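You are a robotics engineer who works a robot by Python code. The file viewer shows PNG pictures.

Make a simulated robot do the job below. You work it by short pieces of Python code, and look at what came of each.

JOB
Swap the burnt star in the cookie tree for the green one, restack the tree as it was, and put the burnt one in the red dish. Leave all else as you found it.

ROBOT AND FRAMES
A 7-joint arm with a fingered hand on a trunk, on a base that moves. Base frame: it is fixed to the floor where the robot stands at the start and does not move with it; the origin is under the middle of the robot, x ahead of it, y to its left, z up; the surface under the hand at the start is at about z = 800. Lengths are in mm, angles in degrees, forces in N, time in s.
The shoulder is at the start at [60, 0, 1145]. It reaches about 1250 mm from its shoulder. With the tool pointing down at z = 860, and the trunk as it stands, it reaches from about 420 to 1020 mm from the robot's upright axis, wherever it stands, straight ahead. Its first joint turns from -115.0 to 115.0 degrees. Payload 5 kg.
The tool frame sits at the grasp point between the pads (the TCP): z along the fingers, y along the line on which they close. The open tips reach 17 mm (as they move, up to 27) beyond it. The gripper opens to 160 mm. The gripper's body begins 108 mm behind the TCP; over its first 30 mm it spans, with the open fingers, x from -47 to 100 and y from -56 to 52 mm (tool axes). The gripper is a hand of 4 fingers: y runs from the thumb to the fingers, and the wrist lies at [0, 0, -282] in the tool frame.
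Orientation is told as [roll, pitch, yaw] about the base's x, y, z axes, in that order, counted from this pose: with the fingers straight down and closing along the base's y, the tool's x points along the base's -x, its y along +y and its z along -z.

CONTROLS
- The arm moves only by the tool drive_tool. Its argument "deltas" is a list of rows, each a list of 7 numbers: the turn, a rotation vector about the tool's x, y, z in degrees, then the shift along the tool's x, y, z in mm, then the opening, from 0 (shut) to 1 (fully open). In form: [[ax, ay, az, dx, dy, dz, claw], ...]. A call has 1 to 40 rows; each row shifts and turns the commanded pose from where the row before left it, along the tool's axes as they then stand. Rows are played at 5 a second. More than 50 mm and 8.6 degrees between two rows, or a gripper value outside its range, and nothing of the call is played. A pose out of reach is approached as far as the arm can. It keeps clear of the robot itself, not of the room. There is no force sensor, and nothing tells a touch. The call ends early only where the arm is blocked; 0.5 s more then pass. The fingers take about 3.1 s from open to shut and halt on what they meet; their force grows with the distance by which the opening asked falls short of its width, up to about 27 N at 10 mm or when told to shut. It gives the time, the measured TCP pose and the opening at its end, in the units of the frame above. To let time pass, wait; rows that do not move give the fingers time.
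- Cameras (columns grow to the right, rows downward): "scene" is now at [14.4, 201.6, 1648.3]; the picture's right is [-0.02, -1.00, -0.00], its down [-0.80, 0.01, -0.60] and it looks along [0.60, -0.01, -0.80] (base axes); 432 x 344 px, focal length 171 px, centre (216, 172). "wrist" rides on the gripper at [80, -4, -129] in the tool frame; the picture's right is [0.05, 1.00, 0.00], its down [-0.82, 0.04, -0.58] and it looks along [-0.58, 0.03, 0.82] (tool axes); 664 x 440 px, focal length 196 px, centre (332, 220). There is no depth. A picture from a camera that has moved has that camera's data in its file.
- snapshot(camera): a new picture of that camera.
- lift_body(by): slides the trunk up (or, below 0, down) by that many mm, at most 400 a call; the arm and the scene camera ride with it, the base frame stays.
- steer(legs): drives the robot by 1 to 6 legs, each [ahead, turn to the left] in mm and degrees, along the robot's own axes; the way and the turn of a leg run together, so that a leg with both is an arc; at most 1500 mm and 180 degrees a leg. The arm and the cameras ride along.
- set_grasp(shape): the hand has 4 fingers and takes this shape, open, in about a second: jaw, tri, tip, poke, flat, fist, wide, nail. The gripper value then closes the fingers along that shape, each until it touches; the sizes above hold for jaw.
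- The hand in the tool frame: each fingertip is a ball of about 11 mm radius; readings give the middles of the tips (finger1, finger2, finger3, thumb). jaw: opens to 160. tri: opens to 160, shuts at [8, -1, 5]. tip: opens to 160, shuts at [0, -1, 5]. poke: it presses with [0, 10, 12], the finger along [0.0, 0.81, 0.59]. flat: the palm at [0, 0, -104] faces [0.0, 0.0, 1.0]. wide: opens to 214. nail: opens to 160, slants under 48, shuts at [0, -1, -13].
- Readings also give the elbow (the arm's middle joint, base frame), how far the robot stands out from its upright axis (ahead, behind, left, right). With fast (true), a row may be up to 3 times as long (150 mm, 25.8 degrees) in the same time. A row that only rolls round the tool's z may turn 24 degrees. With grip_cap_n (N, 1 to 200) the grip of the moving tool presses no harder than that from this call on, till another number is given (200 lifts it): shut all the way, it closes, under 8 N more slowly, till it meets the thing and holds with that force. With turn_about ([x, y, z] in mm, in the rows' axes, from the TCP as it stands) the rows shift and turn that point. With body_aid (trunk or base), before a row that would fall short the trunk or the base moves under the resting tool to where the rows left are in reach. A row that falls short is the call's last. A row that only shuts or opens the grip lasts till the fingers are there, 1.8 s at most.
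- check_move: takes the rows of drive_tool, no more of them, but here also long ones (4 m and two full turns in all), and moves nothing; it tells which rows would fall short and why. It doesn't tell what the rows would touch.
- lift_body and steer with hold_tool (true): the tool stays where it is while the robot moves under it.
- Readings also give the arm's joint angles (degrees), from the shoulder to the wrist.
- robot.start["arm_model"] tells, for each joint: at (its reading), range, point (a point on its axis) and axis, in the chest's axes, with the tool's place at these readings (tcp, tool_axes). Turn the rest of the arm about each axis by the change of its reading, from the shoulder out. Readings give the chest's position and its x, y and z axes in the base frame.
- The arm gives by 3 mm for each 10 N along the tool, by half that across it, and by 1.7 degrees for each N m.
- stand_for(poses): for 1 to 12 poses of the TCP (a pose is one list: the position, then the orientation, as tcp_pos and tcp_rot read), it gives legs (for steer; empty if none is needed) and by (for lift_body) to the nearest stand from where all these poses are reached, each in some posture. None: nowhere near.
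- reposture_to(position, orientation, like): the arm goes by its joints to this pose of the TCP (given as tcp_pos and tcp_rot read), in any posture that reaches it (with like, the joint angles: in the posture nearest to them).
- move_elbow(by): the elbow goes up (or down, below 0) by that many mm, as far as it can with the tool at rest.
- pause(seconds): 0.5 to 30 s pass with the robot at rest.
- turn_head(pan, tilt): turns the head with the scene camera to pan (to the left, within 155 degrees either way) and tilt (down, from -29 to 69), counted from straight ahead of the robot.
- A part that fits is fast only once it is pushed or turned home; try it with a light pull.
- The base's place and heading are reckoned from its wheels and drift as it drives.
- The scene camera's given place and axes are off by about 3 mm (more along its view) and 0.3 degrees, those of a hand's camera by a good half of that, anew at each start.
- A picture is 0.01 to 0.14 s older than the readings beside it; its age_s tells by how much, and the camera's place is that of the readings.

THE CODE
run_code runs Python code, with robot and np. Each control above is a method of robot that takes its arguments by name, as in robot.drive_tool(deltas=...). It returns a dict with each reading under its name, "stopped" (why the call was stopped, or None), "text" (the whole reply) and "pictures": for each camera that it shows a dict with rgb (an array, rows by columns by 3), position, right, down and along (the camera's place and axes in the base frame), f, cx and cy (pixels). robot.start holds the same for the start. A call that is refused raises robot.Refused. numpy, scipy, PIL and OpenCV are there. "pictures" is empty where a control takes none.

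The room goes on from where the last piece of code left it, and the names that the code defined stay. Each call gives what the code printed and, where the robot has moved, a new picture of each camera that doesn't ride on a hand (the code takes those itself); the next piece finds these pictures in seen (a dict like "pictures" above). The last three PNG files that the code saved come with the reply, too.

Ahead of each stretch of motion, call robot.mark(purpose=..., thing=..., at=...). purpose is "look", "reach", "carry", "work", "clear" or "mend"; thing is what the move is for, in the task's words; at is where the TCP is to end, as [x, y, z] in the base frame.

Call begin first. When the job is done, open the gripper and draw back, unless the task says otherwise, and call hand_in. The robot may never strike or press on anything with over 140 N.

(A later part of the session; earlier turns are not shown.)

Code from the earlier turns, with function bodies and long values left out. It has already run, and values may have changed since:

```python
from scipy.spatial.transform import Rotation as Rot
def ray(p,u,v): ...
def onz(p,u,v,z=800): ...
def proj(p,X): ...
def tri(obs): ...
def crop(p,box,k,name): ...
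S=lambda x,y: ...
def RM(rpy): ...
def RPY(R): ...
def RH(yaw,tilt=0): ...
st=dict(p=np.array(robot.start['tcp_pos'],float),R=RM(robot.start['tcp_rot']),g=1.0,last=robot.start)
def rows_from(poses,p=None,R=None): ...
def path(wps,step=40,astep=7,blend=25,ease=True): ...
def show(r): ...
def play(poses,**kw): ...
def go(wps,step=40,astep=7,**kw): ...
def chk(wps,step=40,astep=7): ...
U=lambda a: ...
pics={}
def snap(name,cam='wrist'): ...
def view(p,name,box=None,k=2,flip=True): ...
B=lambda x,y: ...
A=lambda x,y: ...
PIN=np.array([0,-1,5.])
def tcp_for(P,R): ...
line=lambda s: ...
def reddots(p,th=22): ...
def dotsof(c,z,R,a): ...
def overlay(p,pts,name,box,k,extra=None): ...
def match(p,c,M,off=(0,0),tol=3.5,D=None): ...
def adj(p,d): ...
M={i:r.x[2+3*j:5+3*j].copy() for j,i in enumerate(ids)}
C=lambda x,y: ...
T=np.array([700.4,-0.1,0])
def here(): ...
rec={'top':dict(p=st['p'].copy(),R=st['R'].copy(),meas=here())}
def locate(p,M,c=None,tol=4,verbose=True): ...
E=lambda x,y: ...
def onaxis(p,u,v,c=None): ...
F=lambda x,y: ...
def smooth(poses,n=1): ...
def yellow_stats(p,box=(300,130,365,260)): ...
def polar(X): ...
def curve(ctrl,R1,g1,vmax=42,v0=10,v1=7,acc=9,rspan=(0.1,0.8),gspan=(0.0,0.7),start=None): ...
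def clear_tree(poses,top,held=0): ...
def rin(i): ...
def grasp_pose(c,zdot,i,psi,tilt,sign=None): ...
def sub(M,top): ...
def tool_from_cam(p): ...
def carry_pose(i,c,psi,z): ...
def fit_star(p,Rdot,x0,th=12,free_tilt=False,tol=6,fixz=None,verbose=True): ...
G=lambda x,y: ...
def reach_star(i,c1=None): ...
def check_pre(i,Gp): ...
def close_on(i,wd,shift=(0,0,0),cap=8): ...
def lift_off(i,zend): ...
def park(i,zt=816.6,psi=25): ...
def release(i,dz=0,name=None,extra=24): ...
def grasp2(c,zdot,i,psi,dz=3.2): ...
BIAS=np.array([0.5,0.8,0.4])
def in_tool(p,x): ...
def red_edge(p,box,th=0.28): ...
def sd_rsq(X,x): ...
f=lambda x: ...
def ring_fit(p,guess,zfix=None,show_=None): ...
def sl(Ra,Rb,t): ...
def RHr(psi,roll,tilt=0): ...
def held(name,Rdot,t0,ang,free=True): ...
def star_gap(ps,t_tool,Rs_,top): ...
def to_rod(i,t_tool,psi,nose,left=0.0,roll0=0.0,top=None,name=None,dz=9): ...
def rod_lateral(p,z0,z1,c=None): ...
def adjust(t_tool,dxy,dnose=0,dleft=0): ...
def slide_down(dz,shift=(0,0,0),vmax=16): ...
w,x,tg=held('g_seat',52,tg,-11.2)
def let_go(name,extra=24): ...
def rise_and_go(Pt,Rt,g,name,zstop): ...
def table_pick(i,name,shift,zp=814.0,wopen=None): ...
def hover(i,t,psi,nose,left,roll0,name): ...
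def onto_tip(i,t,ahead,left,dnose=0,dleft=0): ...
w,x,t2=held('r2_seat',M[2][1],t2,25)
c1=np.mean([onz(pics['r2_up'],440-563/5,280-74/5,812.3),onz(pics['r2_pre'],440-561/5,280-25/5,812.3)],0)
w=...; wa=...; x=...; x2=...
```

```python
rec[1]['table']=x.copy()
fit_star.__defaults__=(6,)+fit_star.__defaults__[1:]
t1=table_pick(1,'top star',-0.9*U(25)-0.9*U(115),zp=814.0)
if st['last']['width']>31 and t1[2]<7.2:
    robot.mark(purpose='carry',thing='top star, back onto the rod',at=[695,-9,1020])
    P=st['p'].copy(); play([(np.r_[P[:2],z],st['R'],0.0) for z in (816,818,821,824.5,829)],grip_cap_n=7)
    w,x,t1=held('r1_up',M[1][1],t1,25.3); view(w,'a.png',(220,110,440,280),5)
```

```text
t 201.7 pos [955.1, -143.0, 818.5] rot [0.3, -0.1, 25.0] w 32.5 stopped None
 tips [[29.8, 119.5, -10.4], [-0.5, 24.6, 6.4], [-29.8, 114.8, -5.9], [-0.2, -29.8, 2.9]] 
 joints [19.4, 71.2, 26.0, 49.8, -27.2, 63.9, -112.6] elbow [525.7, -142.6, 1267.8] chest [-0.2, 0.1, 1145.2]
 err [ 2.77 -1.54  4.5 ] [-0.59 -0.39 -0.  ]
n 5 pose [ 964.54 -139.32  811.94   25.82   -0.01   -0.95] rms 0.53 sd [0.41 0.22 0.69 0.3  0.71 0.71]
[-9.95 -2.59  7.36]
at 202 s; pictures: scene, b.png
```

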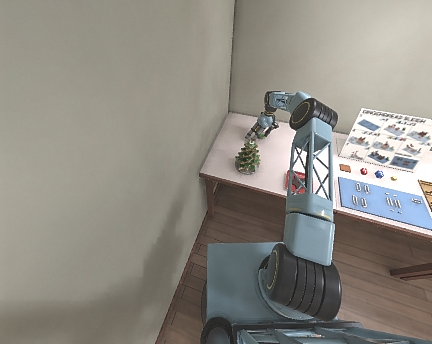

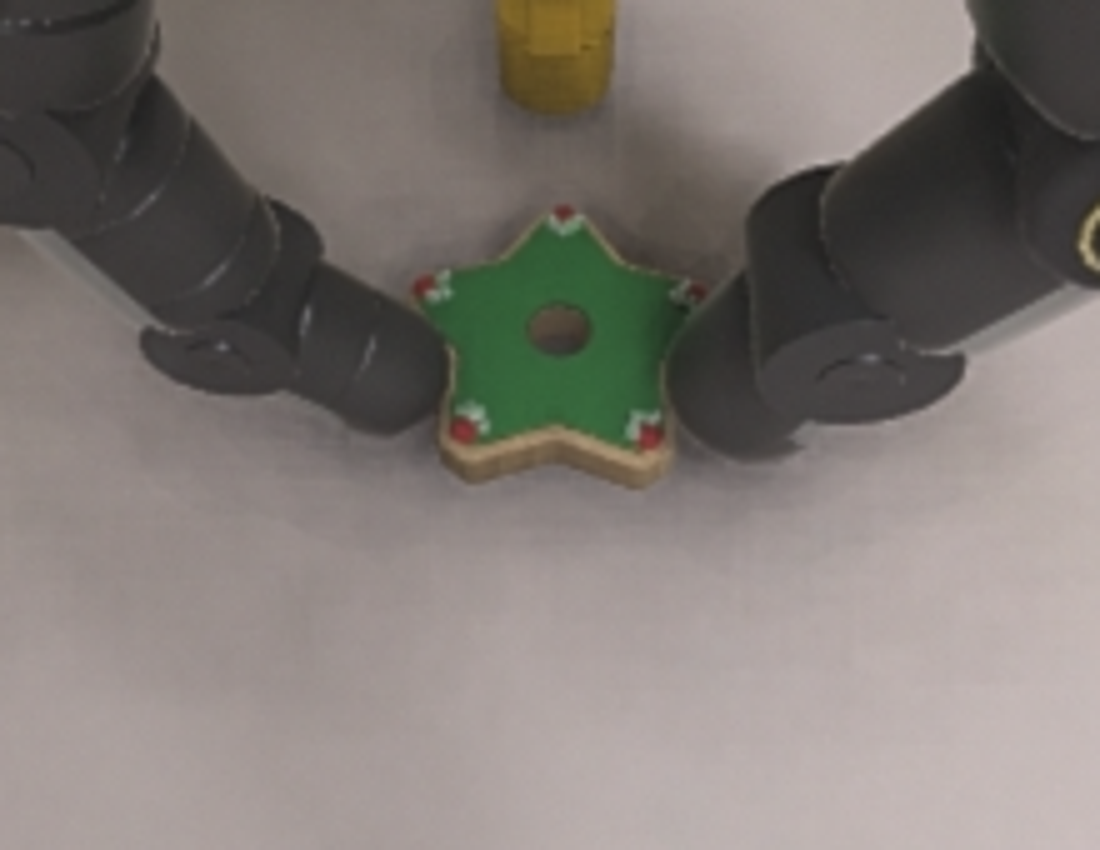

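```python
robot.mark(purpose='carry',thing='top star, back onto the rod',at=[695,-9,1020])
P=st['p'].copy(); play([(np.r_[P[:2],z],st['R'],0.0) for z in (816,818,821,824.5,829)],grip_cap_n=5)
w,x,t1=held('r1_up',M[1][1],t1,25.3); view(w,'a.png',(220,110,440,280),5)
```

```text
t 203.1 pos [951.9, -140.5, 829.1] rot [1.0, 0.0, 25.0] w 31.5 stopped None
 tips [[29.7, 100.9, 1.7], [-0.5, 24.6, 6.4], [-30.4, 109.1, -2.6], [0.5, -30.1, 3.8]] 
 joints [19.6, 70.6, 26.5, 49.9, -26.7, 64.9, -112.9] elbow [521.6, -144.3, 1274.8] chest [0.1, 0.1, 1145.2]
 err [-0.43  0.96  0.1 ] [0. 0. 0.]
n 5 pose [ 964.1  -136.14  821.48   25.94    1.66   -0.63] rms 0.85 sd [0.41 0.23 0.71 0.3  0.73 0.73]
in tool [-10.64  -2.07   8.76] nose down -1.3, left up 1.2
at 203 s; pictures: scene, a.png
```

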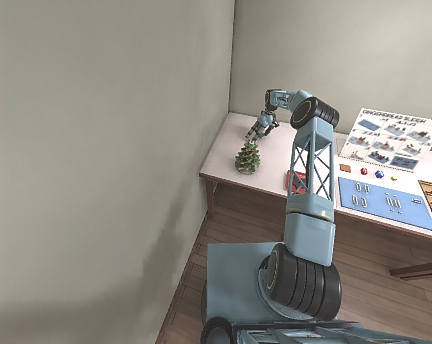

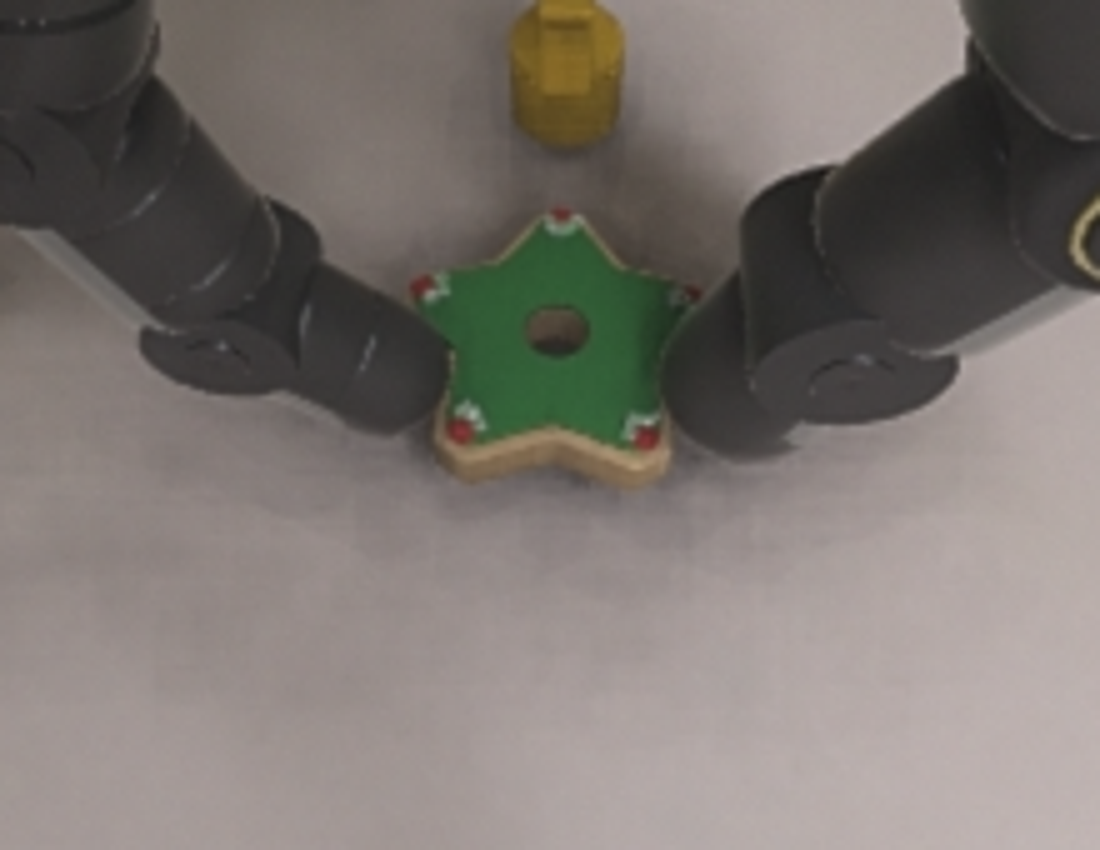

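```python
def at_tool_z(p,u,v,z):
    P_,R_=tool_from_cam(p); o,d=ray(p,u,v); t=((P_+R_[:,2]*z-o)@R_[:,2])/(d@R_[:,2]); return o+d*t
w=pics['r1_up']; h=in_tool(w,at_tool_z(w,440-557/5,280-331/5,7.6)); print(h)
t1=np.r_[h[:2],6.4]; M[1][2]=60.7
ps,ok=to_rod(1,t1,59.9,0.0,0.7,1.0,name='top star, back onto the rod')
if ok:
    play(ps); w=snap('r1_hover'); view(w,'a.png',(220,60,440,280),5)
    wa,_=locate(w,sub(M,2)); P_,R_=tool_from_cam(wa); x=fit_star(wa,24.2,[*(P_+R_@t1),60.7],free_tilt=True,tol=6)
    print('hole by tool',P_+R_@t1,'rod lateral',rod_lateral(wa,1005,1016))
```

```text
[-9.2  -2.22  7.6 ]
18 (np.float64(23.5), 17, array([ 720.,  -23., 1058.])) 6.4 every row is in reach
t 207.2 pos [692.9, -7.8, 1062.6] rot [0.3, 0.0, 60.0] w 31.4 stopped None
 tips [[29.7, 100.9, 1.7], [-0.5, 24.6, 6.4], [-29.1, 110.2, -1.6], [0.5, -30.1, 3.8]] 
 joints [33.3, 29.4, 42.9, 103.2, -23.3, 56.9, -131.0] elbow [303.8, -126.8, 1563.7] chest [0.0, 0.1, 1145.3]
 err [-0.5  -0.03  0.29] [ 0.  -0.   0.1]
n 23 adj [-1.16  0.19 -1.55 -0.03 -0.25  0.2 ] rms 0.9507457389109806
n 4 pose [ 698.7     0.99 1056.91   60.77    0.68    0.51] rms 0.08 sd [0.26 0.51 0.89 0.33 0.83 0.91]
hole by tool [ 698.75    1.35 1056.61] rod lateral [-0.  -0.  -0.  -0.   0.   0.   0.   0.1]
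at 207 s; pictures: scene, a.png
```

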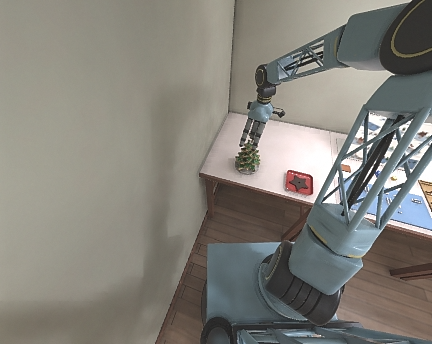

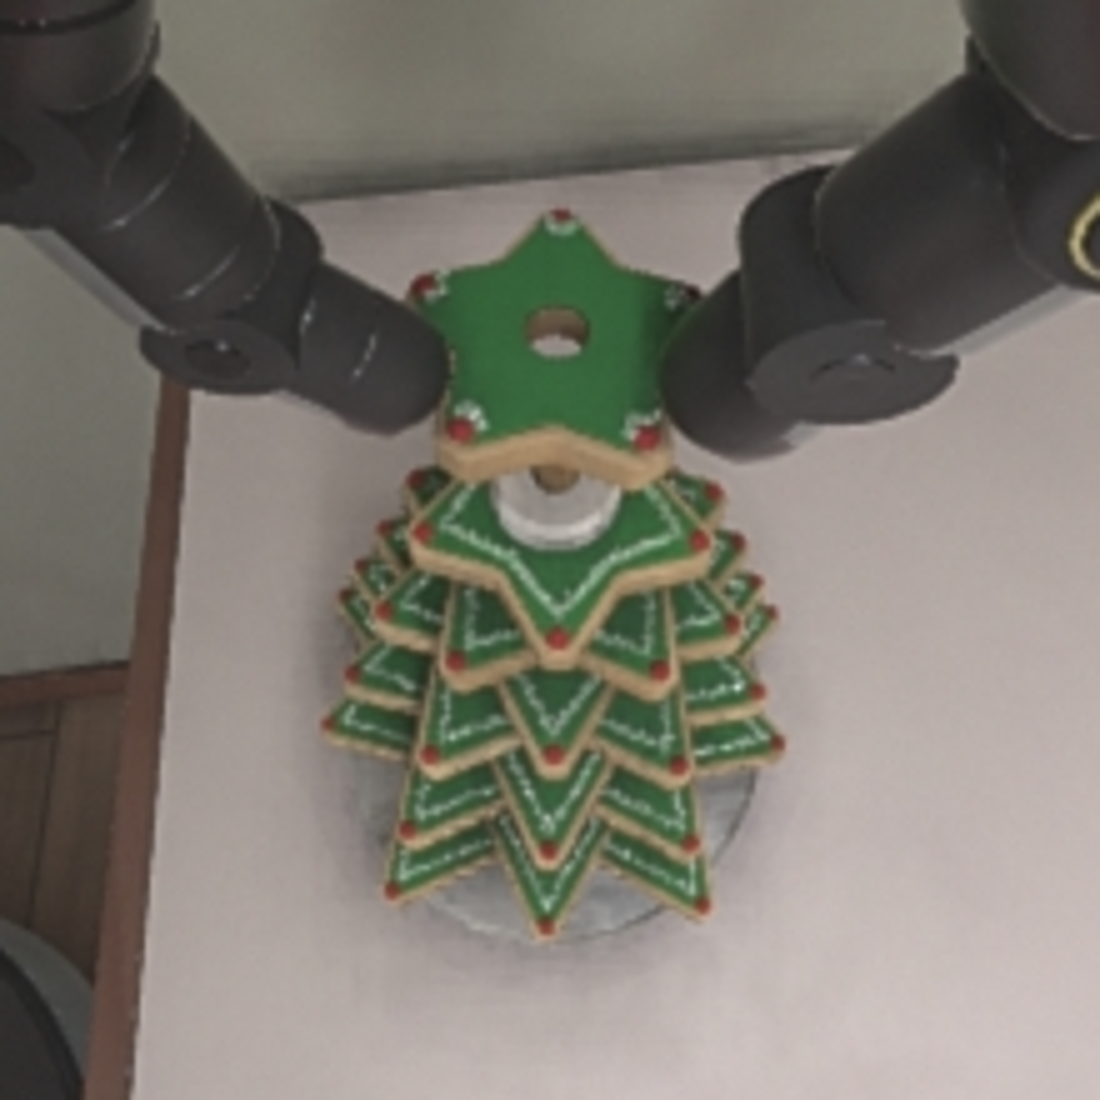

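```python
X=onaxis(wa,440-554/5,280-480/5); e=np.r_[X[:2]-np.array([698.7,1.1]),0]; print(X,e@U(60),e@U(150))
lf=float(np.clip(e@U(150),-2.1,-1.0))
P,R=adjust(t1,(-0.2*U(60)+lf*U(150))[:2])
play([(P+[0,0,z],R,0.0) for z in (-2,-6,-10,-14,-18,-22,-26)])
w=snap('r1_on'); view(w,'a.png',(260,130,400,270),7)
wa,_=locate(w,sub(M,2)); P_,R_=tool_from_cam(wa); x=fit_star(wa,24.2,[*(P_+R_@t1),60.7],free_tilt=True,tol=6)
```

```text
[698.71   0.83 999.27] -0.23006595924284523 -0.1425961601115115
t 209.1 pos [695.4, -7.1, 1036.1] rot [0.3, 0.0, 60.0] w 31.4 stopped None
 tips [[29.7, 100.9, 1.7], [-0.5, 24.6, 6.4], [-29.1, 110.2, -1.6], [0.5, -30.1, 3.8]] 
 joints [32.4, 31.1, 41.7, 104.2, -24.8, 54.5, -130.0] elbow [316.2, -130.6, 1554.4] chest [0.2, 0.1, 1145.3]
 err [ 1.24  1.34 -0.21] [ 0.  -0.   0.1]
n 23 adj [-0.96  0.8  -1.19 -0.16 -0.28  0.32] rms 0.7497845485476985
n 4 pose [ 700.48    0.27 1030.51   60.72    0.58    0.67] rms 0.06 sd [0.26 0.51 0.89 0.33 0.83 0.91]
at 209 s; pictures: scene, a.png
```

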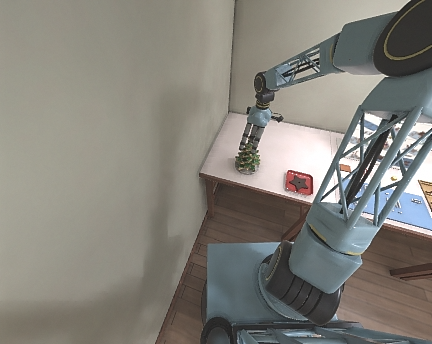

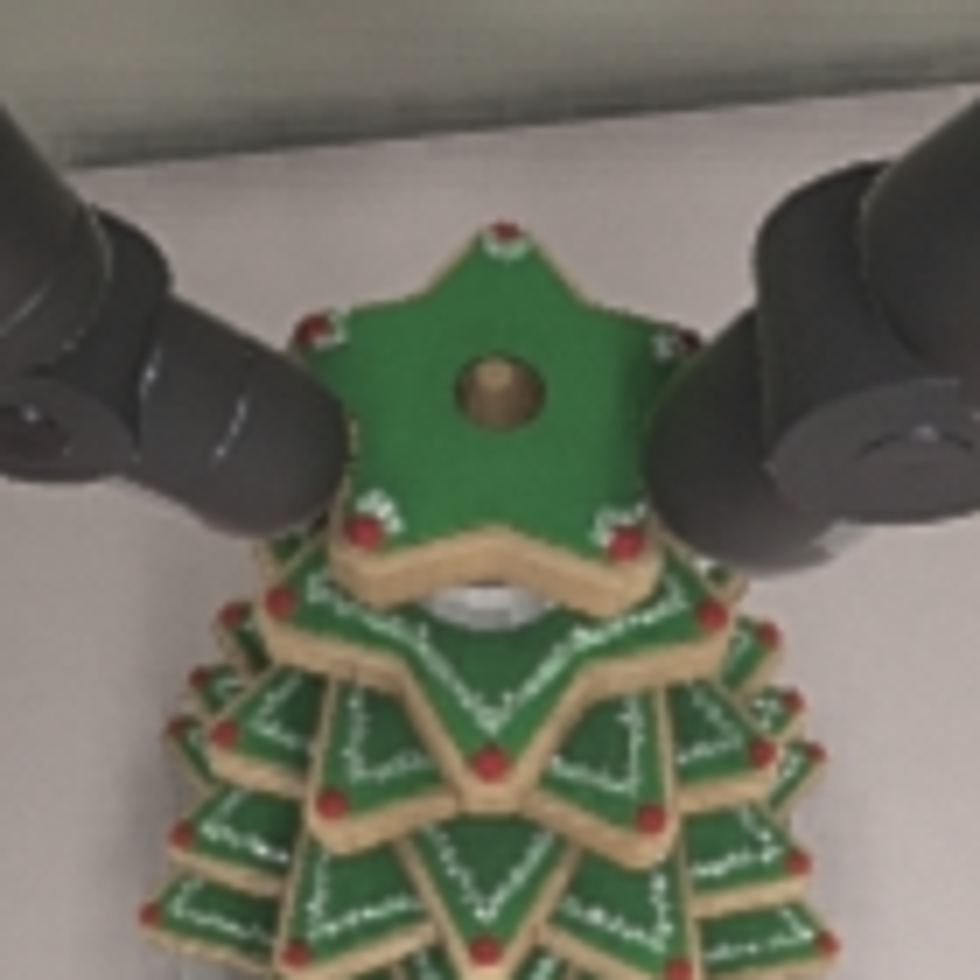

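```python
slide_down(1030.5-1013.4,0.3*U(150))
let_go('top star',extra=26)
w=snap('r1_rel'); view(w,'b.png',(220,60,440,280),5); wa,_=locate(w,sub(M,2)); x=fit_star(wa,24.2,[700.4,0,1013.5,60.7],free_tilt=True,tol=6)
Pt_=rec['top']['pp'].copy(); Rt_=rec['top']['pR']
ps=rise_and_go(Pt_,Rt_,48/160,'yellow topper',Pt_[2]+4)+[(Pt_,Rt_,48/160)]
p_save=st['p'].copy(); st['p']=ps[1][0]; c=clear_tree(ps[2:],1); st['p']=p_save
print(len(ps),c,robot.check_move(deltas=rows_from(ps))['text'].split('\n')[0])
if c[0]>6:
    play(ps); w=snap('rt_pre'); view(w,'a.png',(270,130,400,260),8)
    for n in('top_grip','top_up','top_rel','rt_pre'): print(n,yellow_stats(pics[n],(310,155,352,245)))
```

```text
t 210.2 pos [692.8, -7.0, 1020.2] rot [0.4, 0.0, 60.0] w 30.9 stopped None
 tips [[29.6, 100.2, 1.7], [-0.5, 25.9, 7.0], [-29.1, 110.2, -1.6], [0.2, -29.0, 3.5]] 
 joints [31.8, 32.1, 41.0, 104.9, -25.7, 52.9, -129.2] elbow [324.3, -129.9, 1548.8] chest [0.2, 0.1, 1145.3]
 err [-1.1   1.29  0.99] [0.05 0.09 0.1 ]
t 212.2 pos [693.6, -6.7, 1019.9] rot [0.3, 0.0, 60.0] w 56.7 stopped None
 tips [[30.0, 122.9, -13.0], [0.7, 39.2, 6.2], [-29.8, 122.5, -11.9], [-0.6, -41.6, 4.1]] 
 joints [31.8, 32.2, 41.0, 105.0, -25.8, 52.8, -129.1] elbow [327.3, -128.5, 1551.1] chest [0.2, 0.1, 1145.3]
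 err [-0.3   1.59  0.99] [ 0.  -0.   0.1]
n 24 adj [-1.56  0.78 -1.24 -0.08 -0.28  0.32] rms 0.8267194134939525
n 5 pose [ 698.98    0.92 1014.05   60.87   -0.35   -0.28] rms 0.37 sd [0.22 0.39 0.68 0.29 0.68 0.68]
20 (np.float64(20.2), 0, array([ 659.,   12., 1041.])) every row is in reach
t 216.6 pos [1026.2, -106.6, 841.5] rot [0.1, -24.7, 25.2] w 48.2 stopped None
 tips [[29.6, 124.0, -14.6], [0.6, 35.0, 6.1], [-30.2, 125.1, -15.1], [0.2, -37.1, 4.2]] 
 joints [25.3, 68.0, 31.8, 60.5, -21.5, 36.9, -117.2] elbow [500.3, -183.9, 1297.7] chest [0.3, -0.0, 1145.3]
 err [ 2.25  0.81 -0.03] [-0.05  0.31  0.24]
top_grip [ 332.09  330.28  191.63  159.    234.   1603.98]
top_up [ 330.69  330.8   192.61  160.    234.   1526.61]
top_rel [ 329.79  328.18  192.64  161.    235.   1445.01]
rt_pre [ 330.62  329.12  192.32  161.    234.   1428.67]
at 217 s; pictures: scene, b.png, a.png
```

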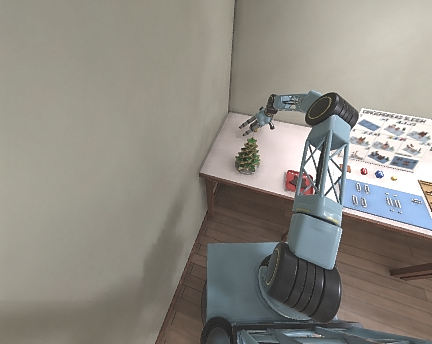

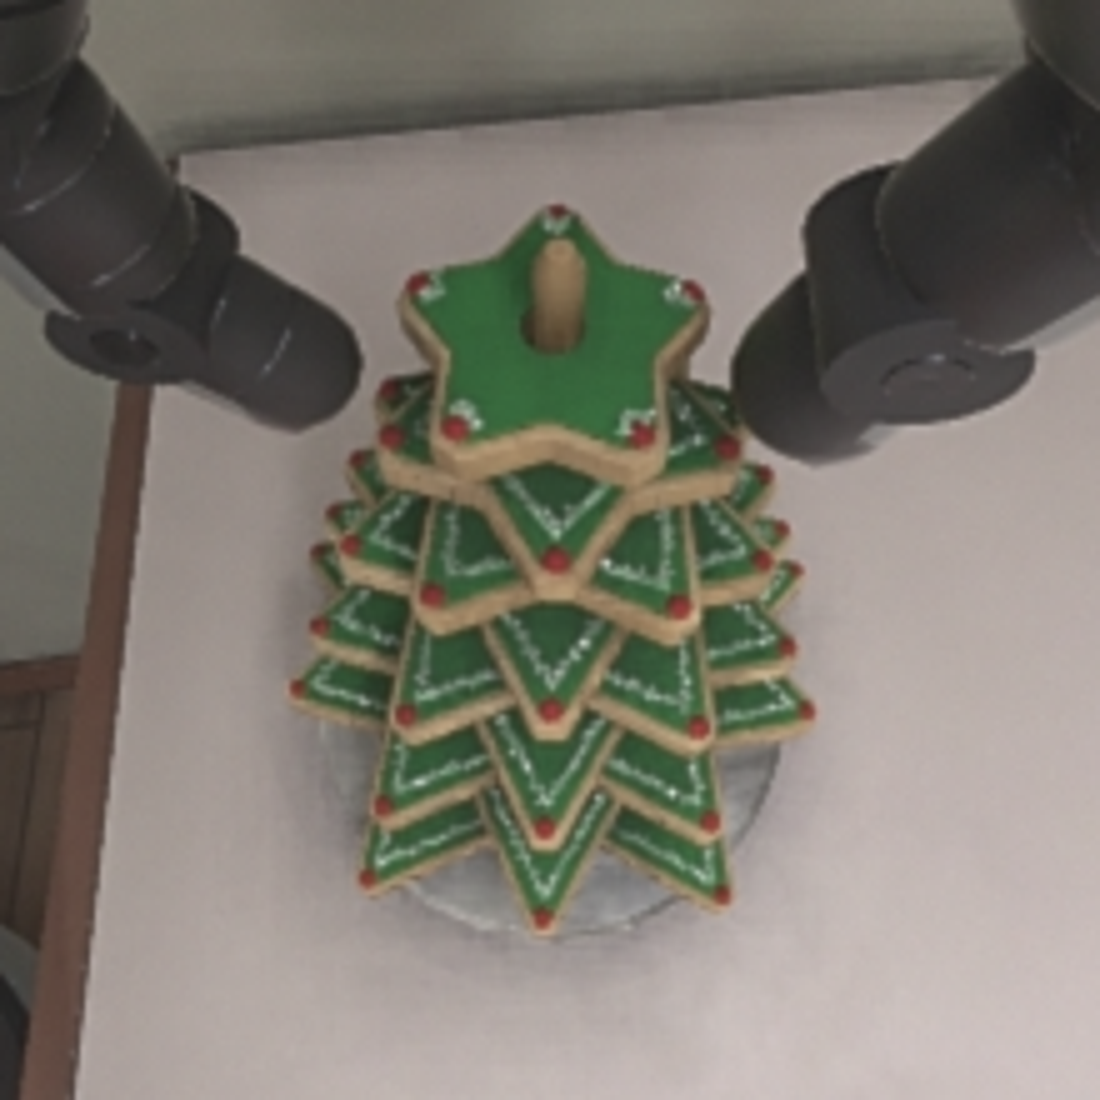

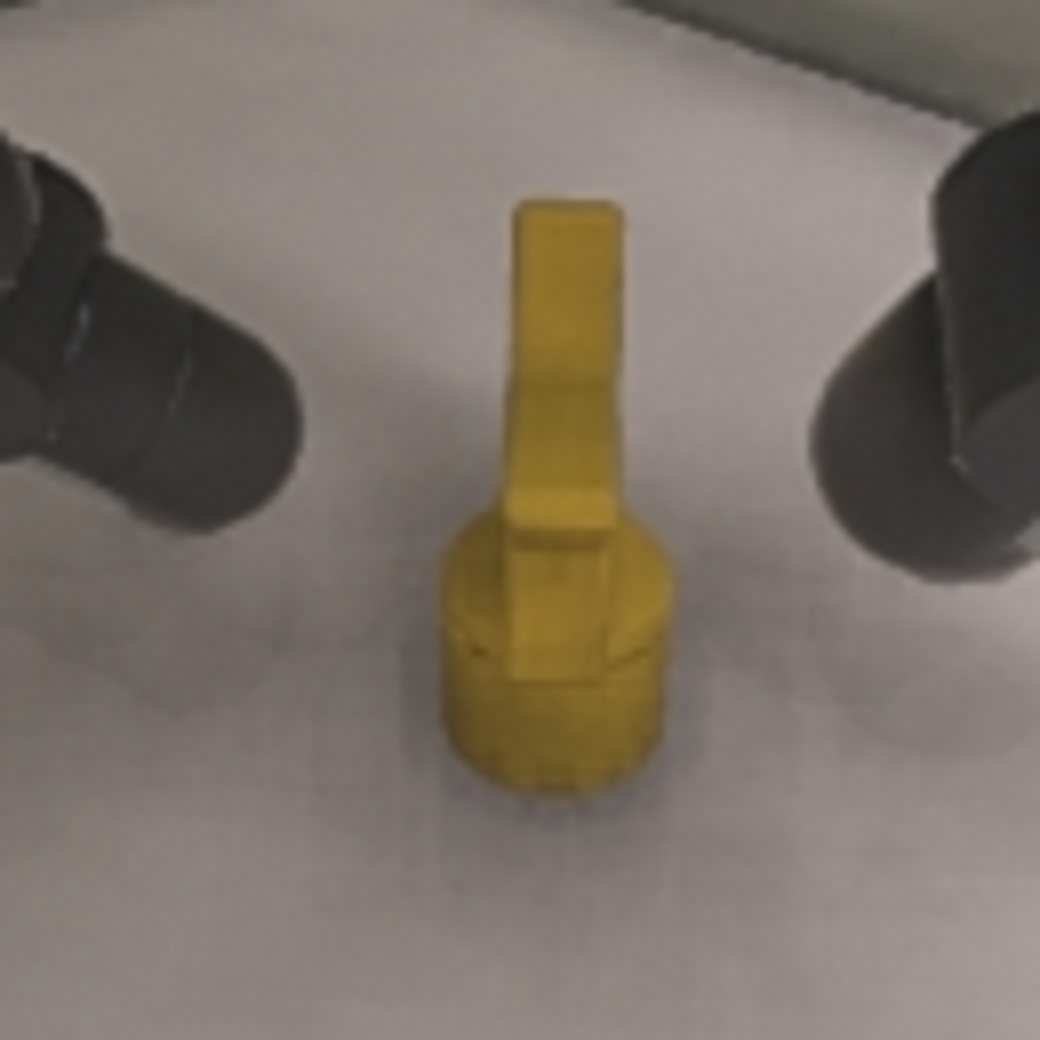

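```python
P=st['p']-0.7*U(115); R=st['R']
play([(P,R,30/160),(P,R,0.0),(P,R,0.0),(P,R,0.0)],grip_cap_n=8)
w=snap('rt_grip'); view(w,'b.png',(270,130,400,260),6); print(yellow_stats(w,(310,155,352,245)))
if 4<st['last']['width']<12:
    Rf=rec['top']['R']; Pf=rec['top']['p'].copy(); Ph=Pf+[0,0,27]
    robot.mark(purpose='carry',thing='yellow topper, back onto the rod',at=list(map(float,Pf)))
    d=(Ph-st['p'])*[1,1,0]
    ps=curve([st['p']+[0,0,170],np.r_[(st['p']+0.3*d)[:2],1135],Ph+[0,0,45]-0.04*d,Ph],Rf,0.0,v0=6,v1=5,acc=7,vmax=38,rspan=(0.05,0.8))
    c=clear_tree(ps,1); gp=min(np.hypot(max(np.hypot(*(p+R_@PIN-T)[:2])-17,0),max((p+R_@PIN)[2]-39-1035,0)) for p,R_,g in ps); print(len(ps),c,gp,robot.check_move(deltas=rows_from(ps))['text'].split('\n')[0])
    if c[0]>8 and gp>4:
        play(ps); w=snap('rt_hover'); view(w,'a.png',(270,100,400,250),8); print(yellow_stats(w,(310,155,352,245)))
        wa,_=locate(w,sub(M,1)); print('tool by picture',tool_from_cam(wa)[0],'at first grip',tool_from_cam(tg)[0] if isinstance(tg,dict) else tool_from_cam(locate(pics['top_grip'],{i:m for i,m in M.items() if i!=5})[0])[0])
```

```text
t 219.9 pos [1024.2, -108.3, 842.1] rot [0.1, -24.8, 25.2] w 7.0 stopped None
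 tips [[30.2, 102.9, 0.7], [0.2, 12.4, 6.5], [-29.4, 101.4, 0.1], [-0.1, -16.3, 4.3]] 
 joints [25.3, 68.0, 31.9, 60.5, -21.5, 36.9, -117.2] elbow [500.3, -183.9, 1297.7] chest [0.3, 0.1, 1145.3]
 err [-0.05 -0.25  0.57] [-0.    0.22  0.24]
[ 329.56  329.83  193.43  161.    235.   1455.68]
19 (np.float64(33.4), 18, array([ 689.,    3., 1080.])) 6.5452311481467405 every row is in reach
t 224.0 pos [698.7, -2.1, 1084.7] rot [-0.1, -25.1, 75.0] w 7.0 stopped None
 tips [[30.1, 97.7, 4.0], [0.2, 12.4, 6.5], [-30.0, 95.3, 4.2], [-0.1, -16.3, 4.3]] 
 joints [58.1, 38.7, 65.5, 105.8, -13.7, 49.5, -157.3] elbow [265.2, -260.4, 1522.8] chest [0.2, 0.1, 1144.7]
 err [-0.98  0.89 -0.38] [ 0.07 -0.11 -0.04]
[ 329.45  329.97  192.93  155.    235.   1576.46]
n 26 adj [-0.79  1.78 -0.86 -0.02 -0.16  0.25] rms 1.316272978437144
n 23 adj [-0.51  2.06 -0.91  0.18 -0.03  0.01] rms 0.4647756919722265
tool by picture [ 698.37   -0.39 1085.25] at first grip [ 699.74   -0.03 1058.57]
at 224 s; pictures: scene, b.png, a.png
```

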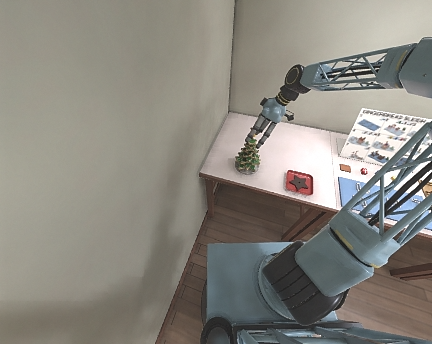

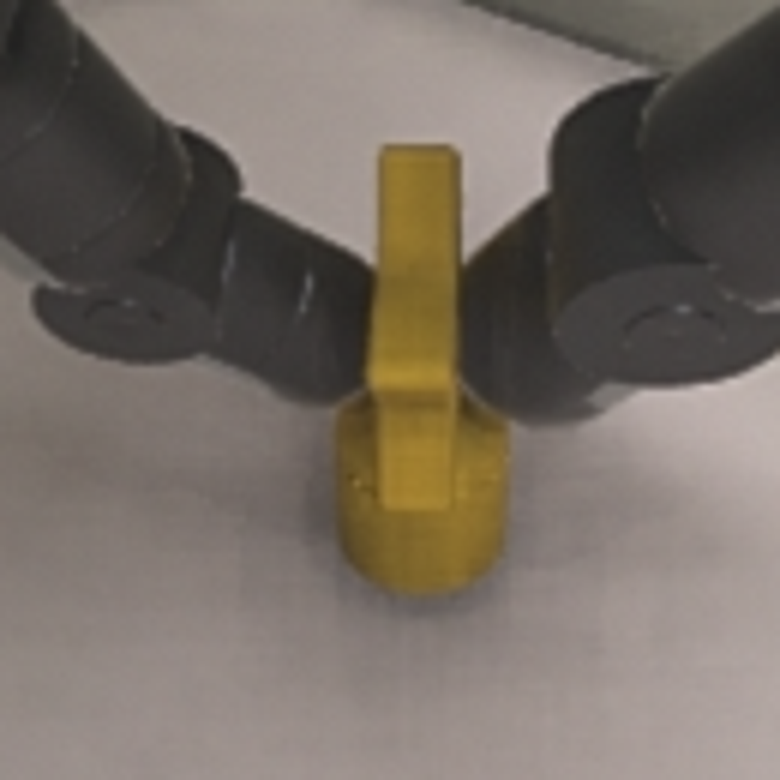

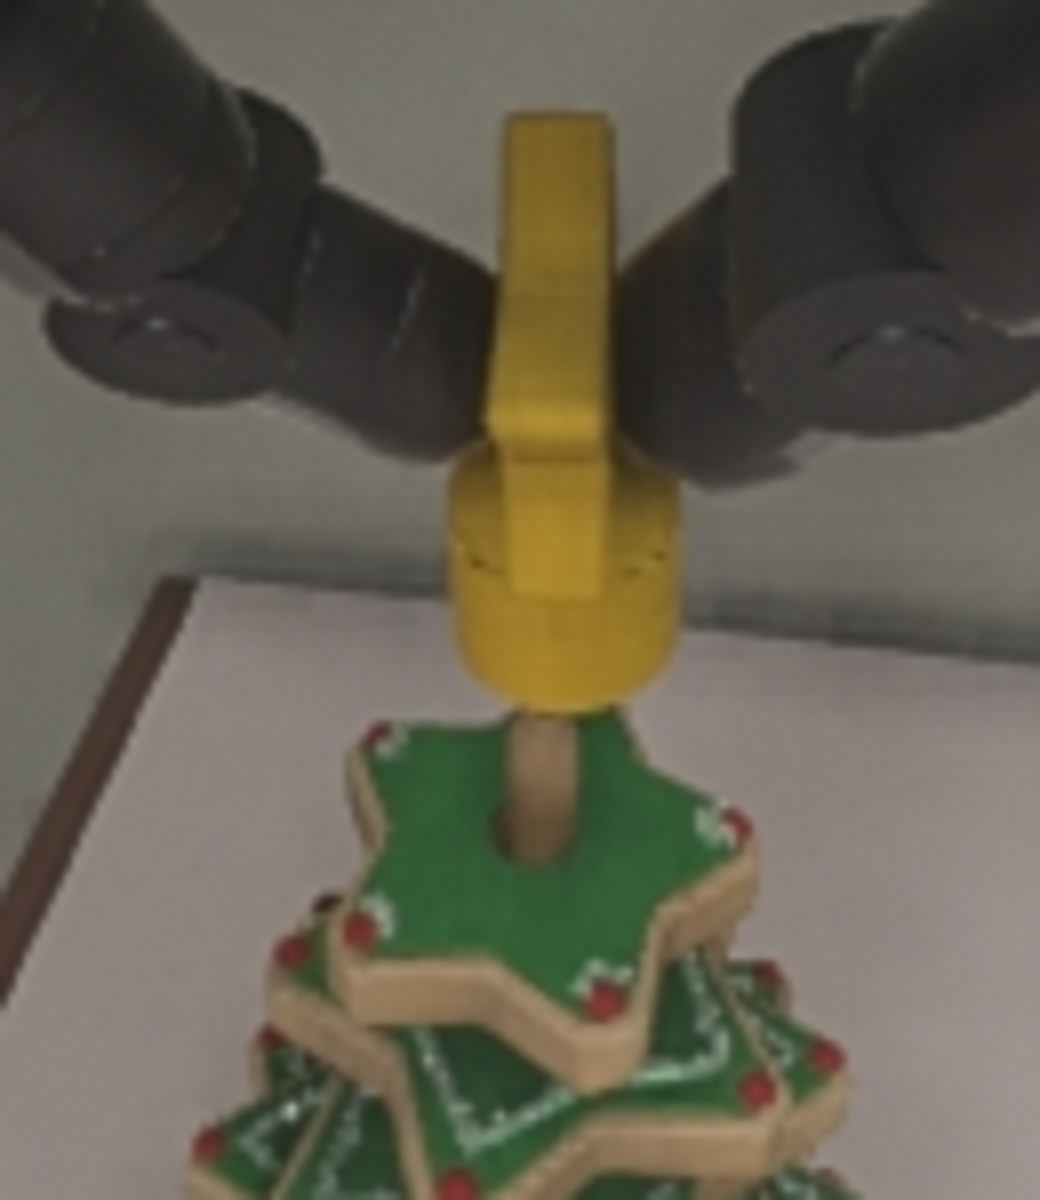

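```python
Q=Rot.from_rotvec([0,0,3.0],degrees=True).as_matrix()@Rot.from_rotvec(2.5*U(75),degrees=True).as_matrix()
Rn=Q@st['R']; P=st['p']+st['R']@PIN-Rn@PIN+0.3*U(165)+0.3*U(75)
play([(P+[0,0,z],Rn,0.0) for z in (-1,-4,-8,-12,-16)])
w=snap('rt_on'); view(w,'a.png',(270,100,400,250),8); print(yellow_stats(w,(310,155,352,245)))
```

```text
t 225.4 pos [699.2, -1.8, 1068.1] rot [2.9, -25.1, 76.5] w 7.0 stopped None
 tips [[30.1, 97.7, 4.0], [0.2, 12.4, 6.5], [-30.0, 95.3, 4.2], [-0.1, -16.3, 4.3]] 
 joints [56.1, 41.6, 64.2, 103.6, -14.7, 53.0, -158.5] elbow [283.5, -263.4, 1502.3] chest [0.3, -0.0, 1144.7]
 err [-0.55  0.94 -1.02] [ 0.15  0.1  -0.27]
[ 330.03  329.93  192.13  156.    235.   1600.79]
at 225 s; pictures: scene, a.png
```

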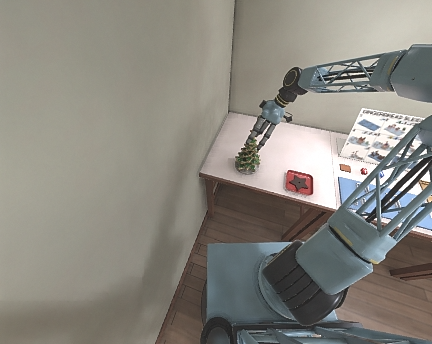

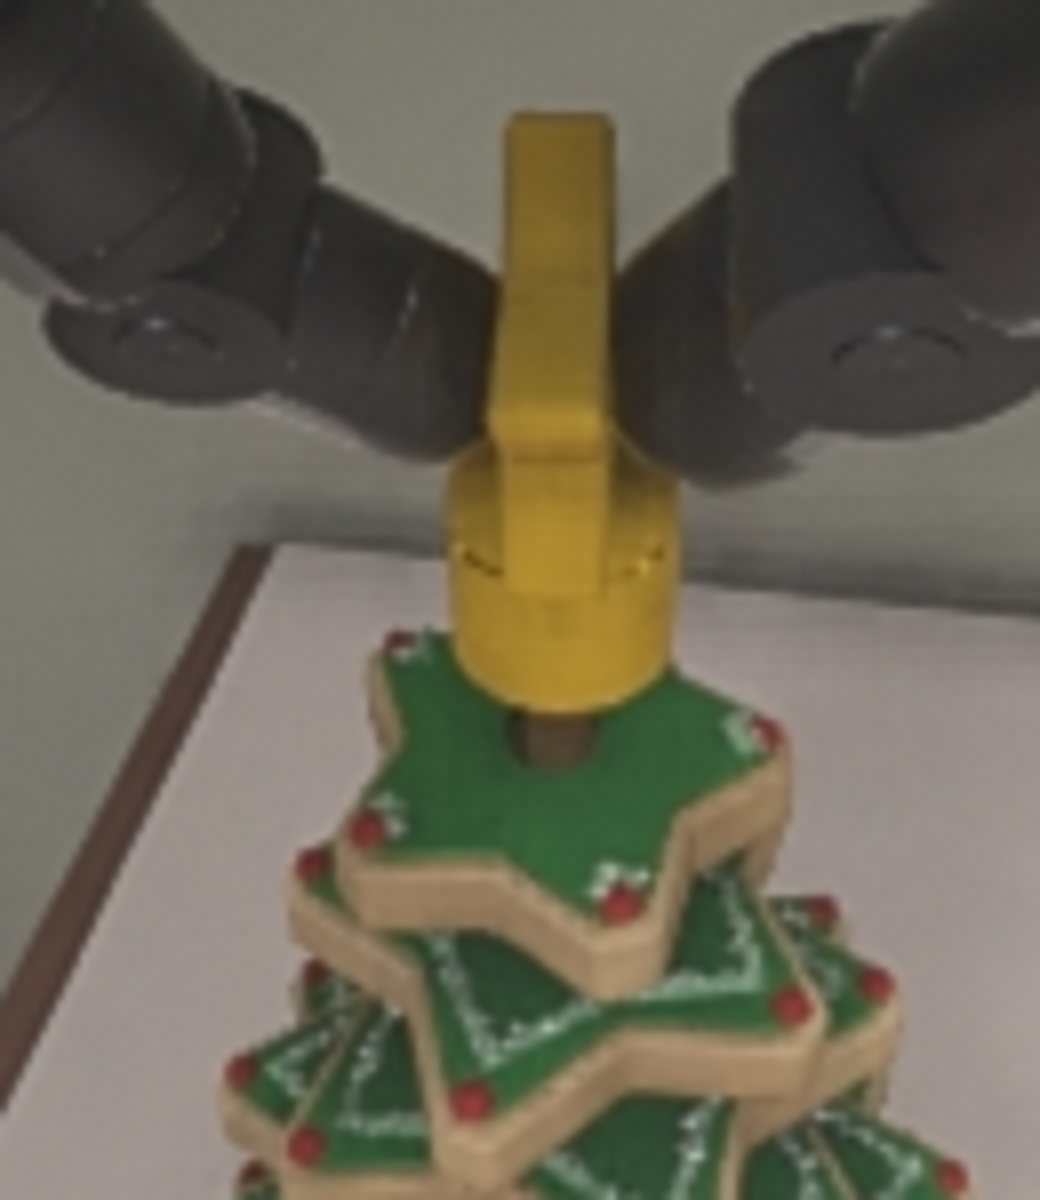

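```python
P=st['p'].copy()
play([(P+[0,0,z],Rn,0.0) for z in (-5,-9,-12,-13.8)])
w=snap('rt_seat'); view(w,'a.png',(270,140,400,290),8)
wa,_=locate(w,sub(M,2)); tg0,_=locate(pics['top_grip'],{i:m for i,m in M.items() if i!=5})
print('tip first',onaxis(tg0,400-557/8,290-441/8),'tip now',onaxis(wa,400-559/8,250-114/8))
```

```text
t 226.4 pos [699.5, -2.4, 1056.1] rot [2.9, -25.1, 76.6] w 7.6 stopped None
 tips [[30.1, 97.7, 4.0], [0.2, 12.4, 6.5], [-30.0, 95.3, 4.2], [0.2, -16.2, 3.5]] 
 joints [55.6, 42.3, 63.6, 104.1, -15.3, 51.8, -158.4] elbow [289.6, -269.0, 1500.5] chest [-0.1, 0.1, 1144.8]
 err [-0.25  0.34  0.78] [ 0.15  0.1  -0.17]
n 24 adj [-0.58  1.22 -0.38 -0.07 -0.26  0.29] rms 0.8731732315514742
n 23 adj [-0.51  2.06 -0.91  0.18 -0.03  0.01] rms 0.4647756919722265
tip first [ 700.36   -0.09 1080.03] tip now [ 700.16   -0.06 1079.62]
at 226 s; pictures: scene, a.png
```

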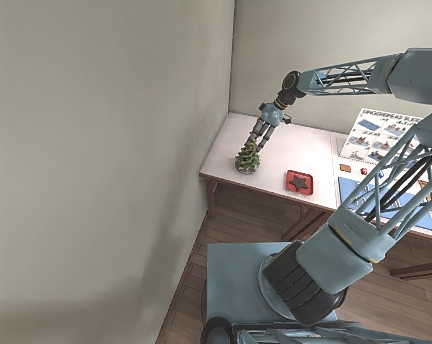

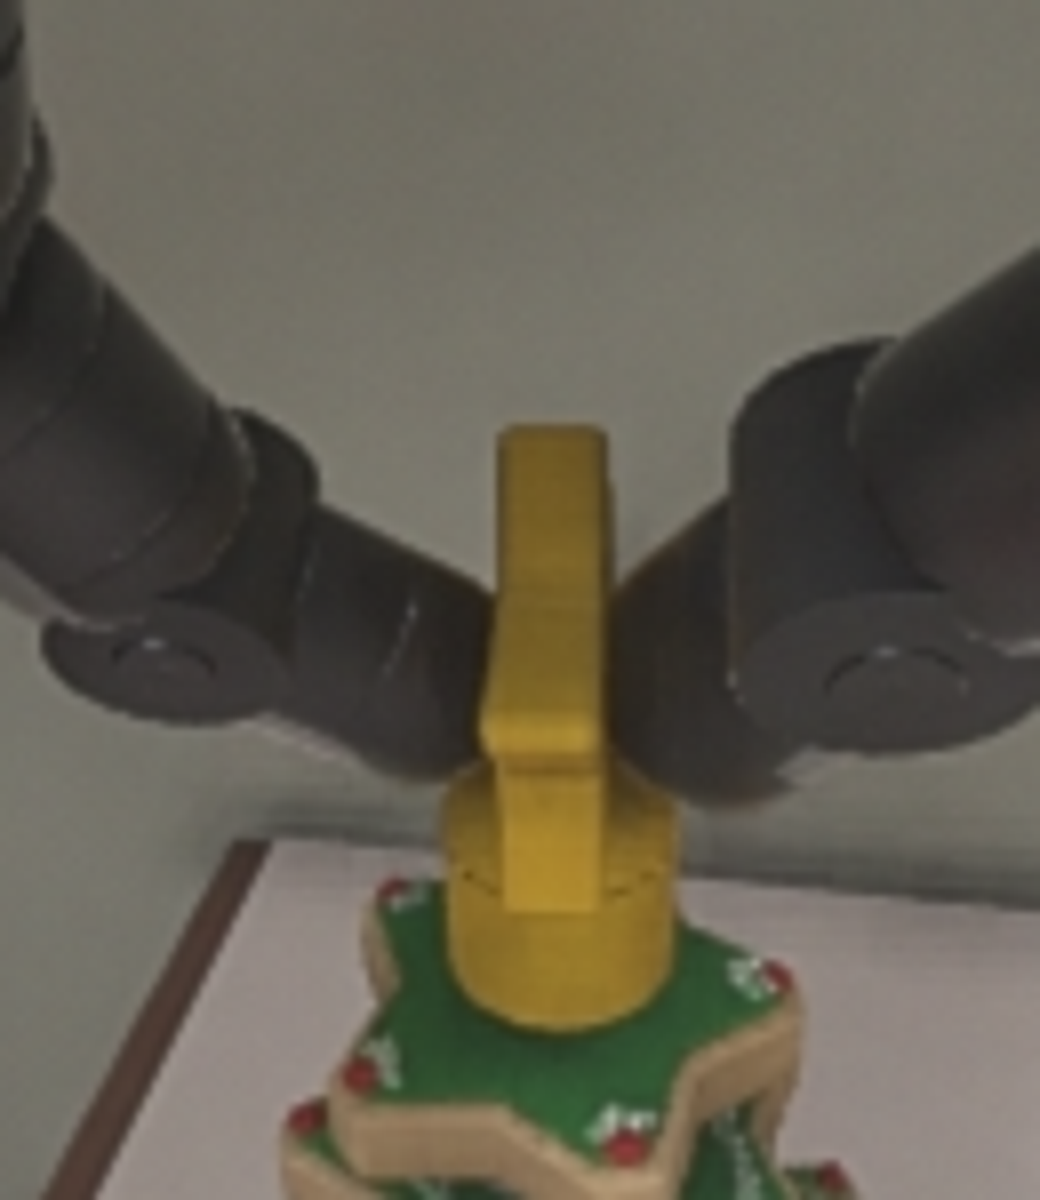

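```python
P=st['p']+[0,0,1.0]
Pe=np.array([622.,-175,1075])
robot.mark(purpose='clear',thing='finished cookie tree',at=list(map(float,Pe)))
play([(P,Rn,0.0),(P,Rn,40/160)])
ps=curve([P-60*U(76)+[0,0,12],Pe],RH(66,25),1.0,v0=8,v1=8,acc=8,vmax=32,gspan=(0,0.9),rspan=(0.3,1))
print(clear_tree(ps,1)); play(ps)
w=snap('final'); view(w,'a.png'); view(w,'b.png',(270,80,400,280),6)
s=snap('final_s','scene'); view(s,'c.png',(190,90,432,250),5,False)
wa,_=locate(w,sub(M,1))
for i in range(1,10):
    try: print(i,M[i],fit_star(wa,M[i][1],[*T[:2],M[i][0],M[i][2]],tol=3,verbose=False,fixz=M[i][0])[:4])
    except Exception as e: print(i,'-')
```

```text
t 228.5 pos [700.0, -1.6, 1057.4] rot [2.9, -25.0, 76.6] w 40.9 stopped None
 tips [[29.8, 123.6, -14.0], [-0.3, 30.8, 6.5], [-30.1, 125.3, -14.9], [0.1, -32.5, 4.2]] 
 joints [55.6, 42.3, 63.5, 104.1, -15.4, 51.7, -158.4] elbow [289.6, -269.0, 1500.5] chest [0.2, -0.0, 1144.7]
 err [0.25 1.14 1.08] [ 0.05  0.12 -0.17]
(np.float64(22.3), 0, array([ 732.,  -11., 1052.]))
t 230.9 pos [622.5, -174.9, 1074.6] rot [0.0, -25.3, 65.7] w 103.3 stopped None
 tips [[29.9, 124.9, -15.2], [-0.3, 65.1, 6.6], [-30.1, 125.3, -14.9], [0.0, -66.2, 4.3]] 
 joints [83.0, 44.3, 75.9, 111.2, -22.6, 52.4, -156.6] elbow [146.1, -348.6, 1494.5] chest [-0.1, 0.6, 1146.1]
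 err [ 0.5  0.1 -0.4] [ 0.27 -0.12 -0.3 ]
Traceback (most recent call last):
  File "code88", line 10, in <module>
    wa,_=locate(w,sub(M,1))
         ~~~~~~^^^^^^^^^^^^
  File "code14", line 9, in locate
    r=least_squares(g,d,loss='soft_l1'); d=r.x
  File "code14", line 8, in <lambda>
    g=lambda d:np.r_[np.concatenate([(proj(adj(p,d),dotsof(c,*M[i])[k])-uv)/0.3 for (i,k),uv in L]),d[:3]/1.0,d[3:]/0.2]
                     ~~~~~~~~~~~~~~^^^^^^^^^^^^^^^^^^^^^^^^^^^^^^^^^^^^^^^^^^^^^^^^^^^^^^^^^^^^^^^^
ValueError: need at least one array to concatenate
at 232 s; pictures: scene, a.png, b.png, c.png
```

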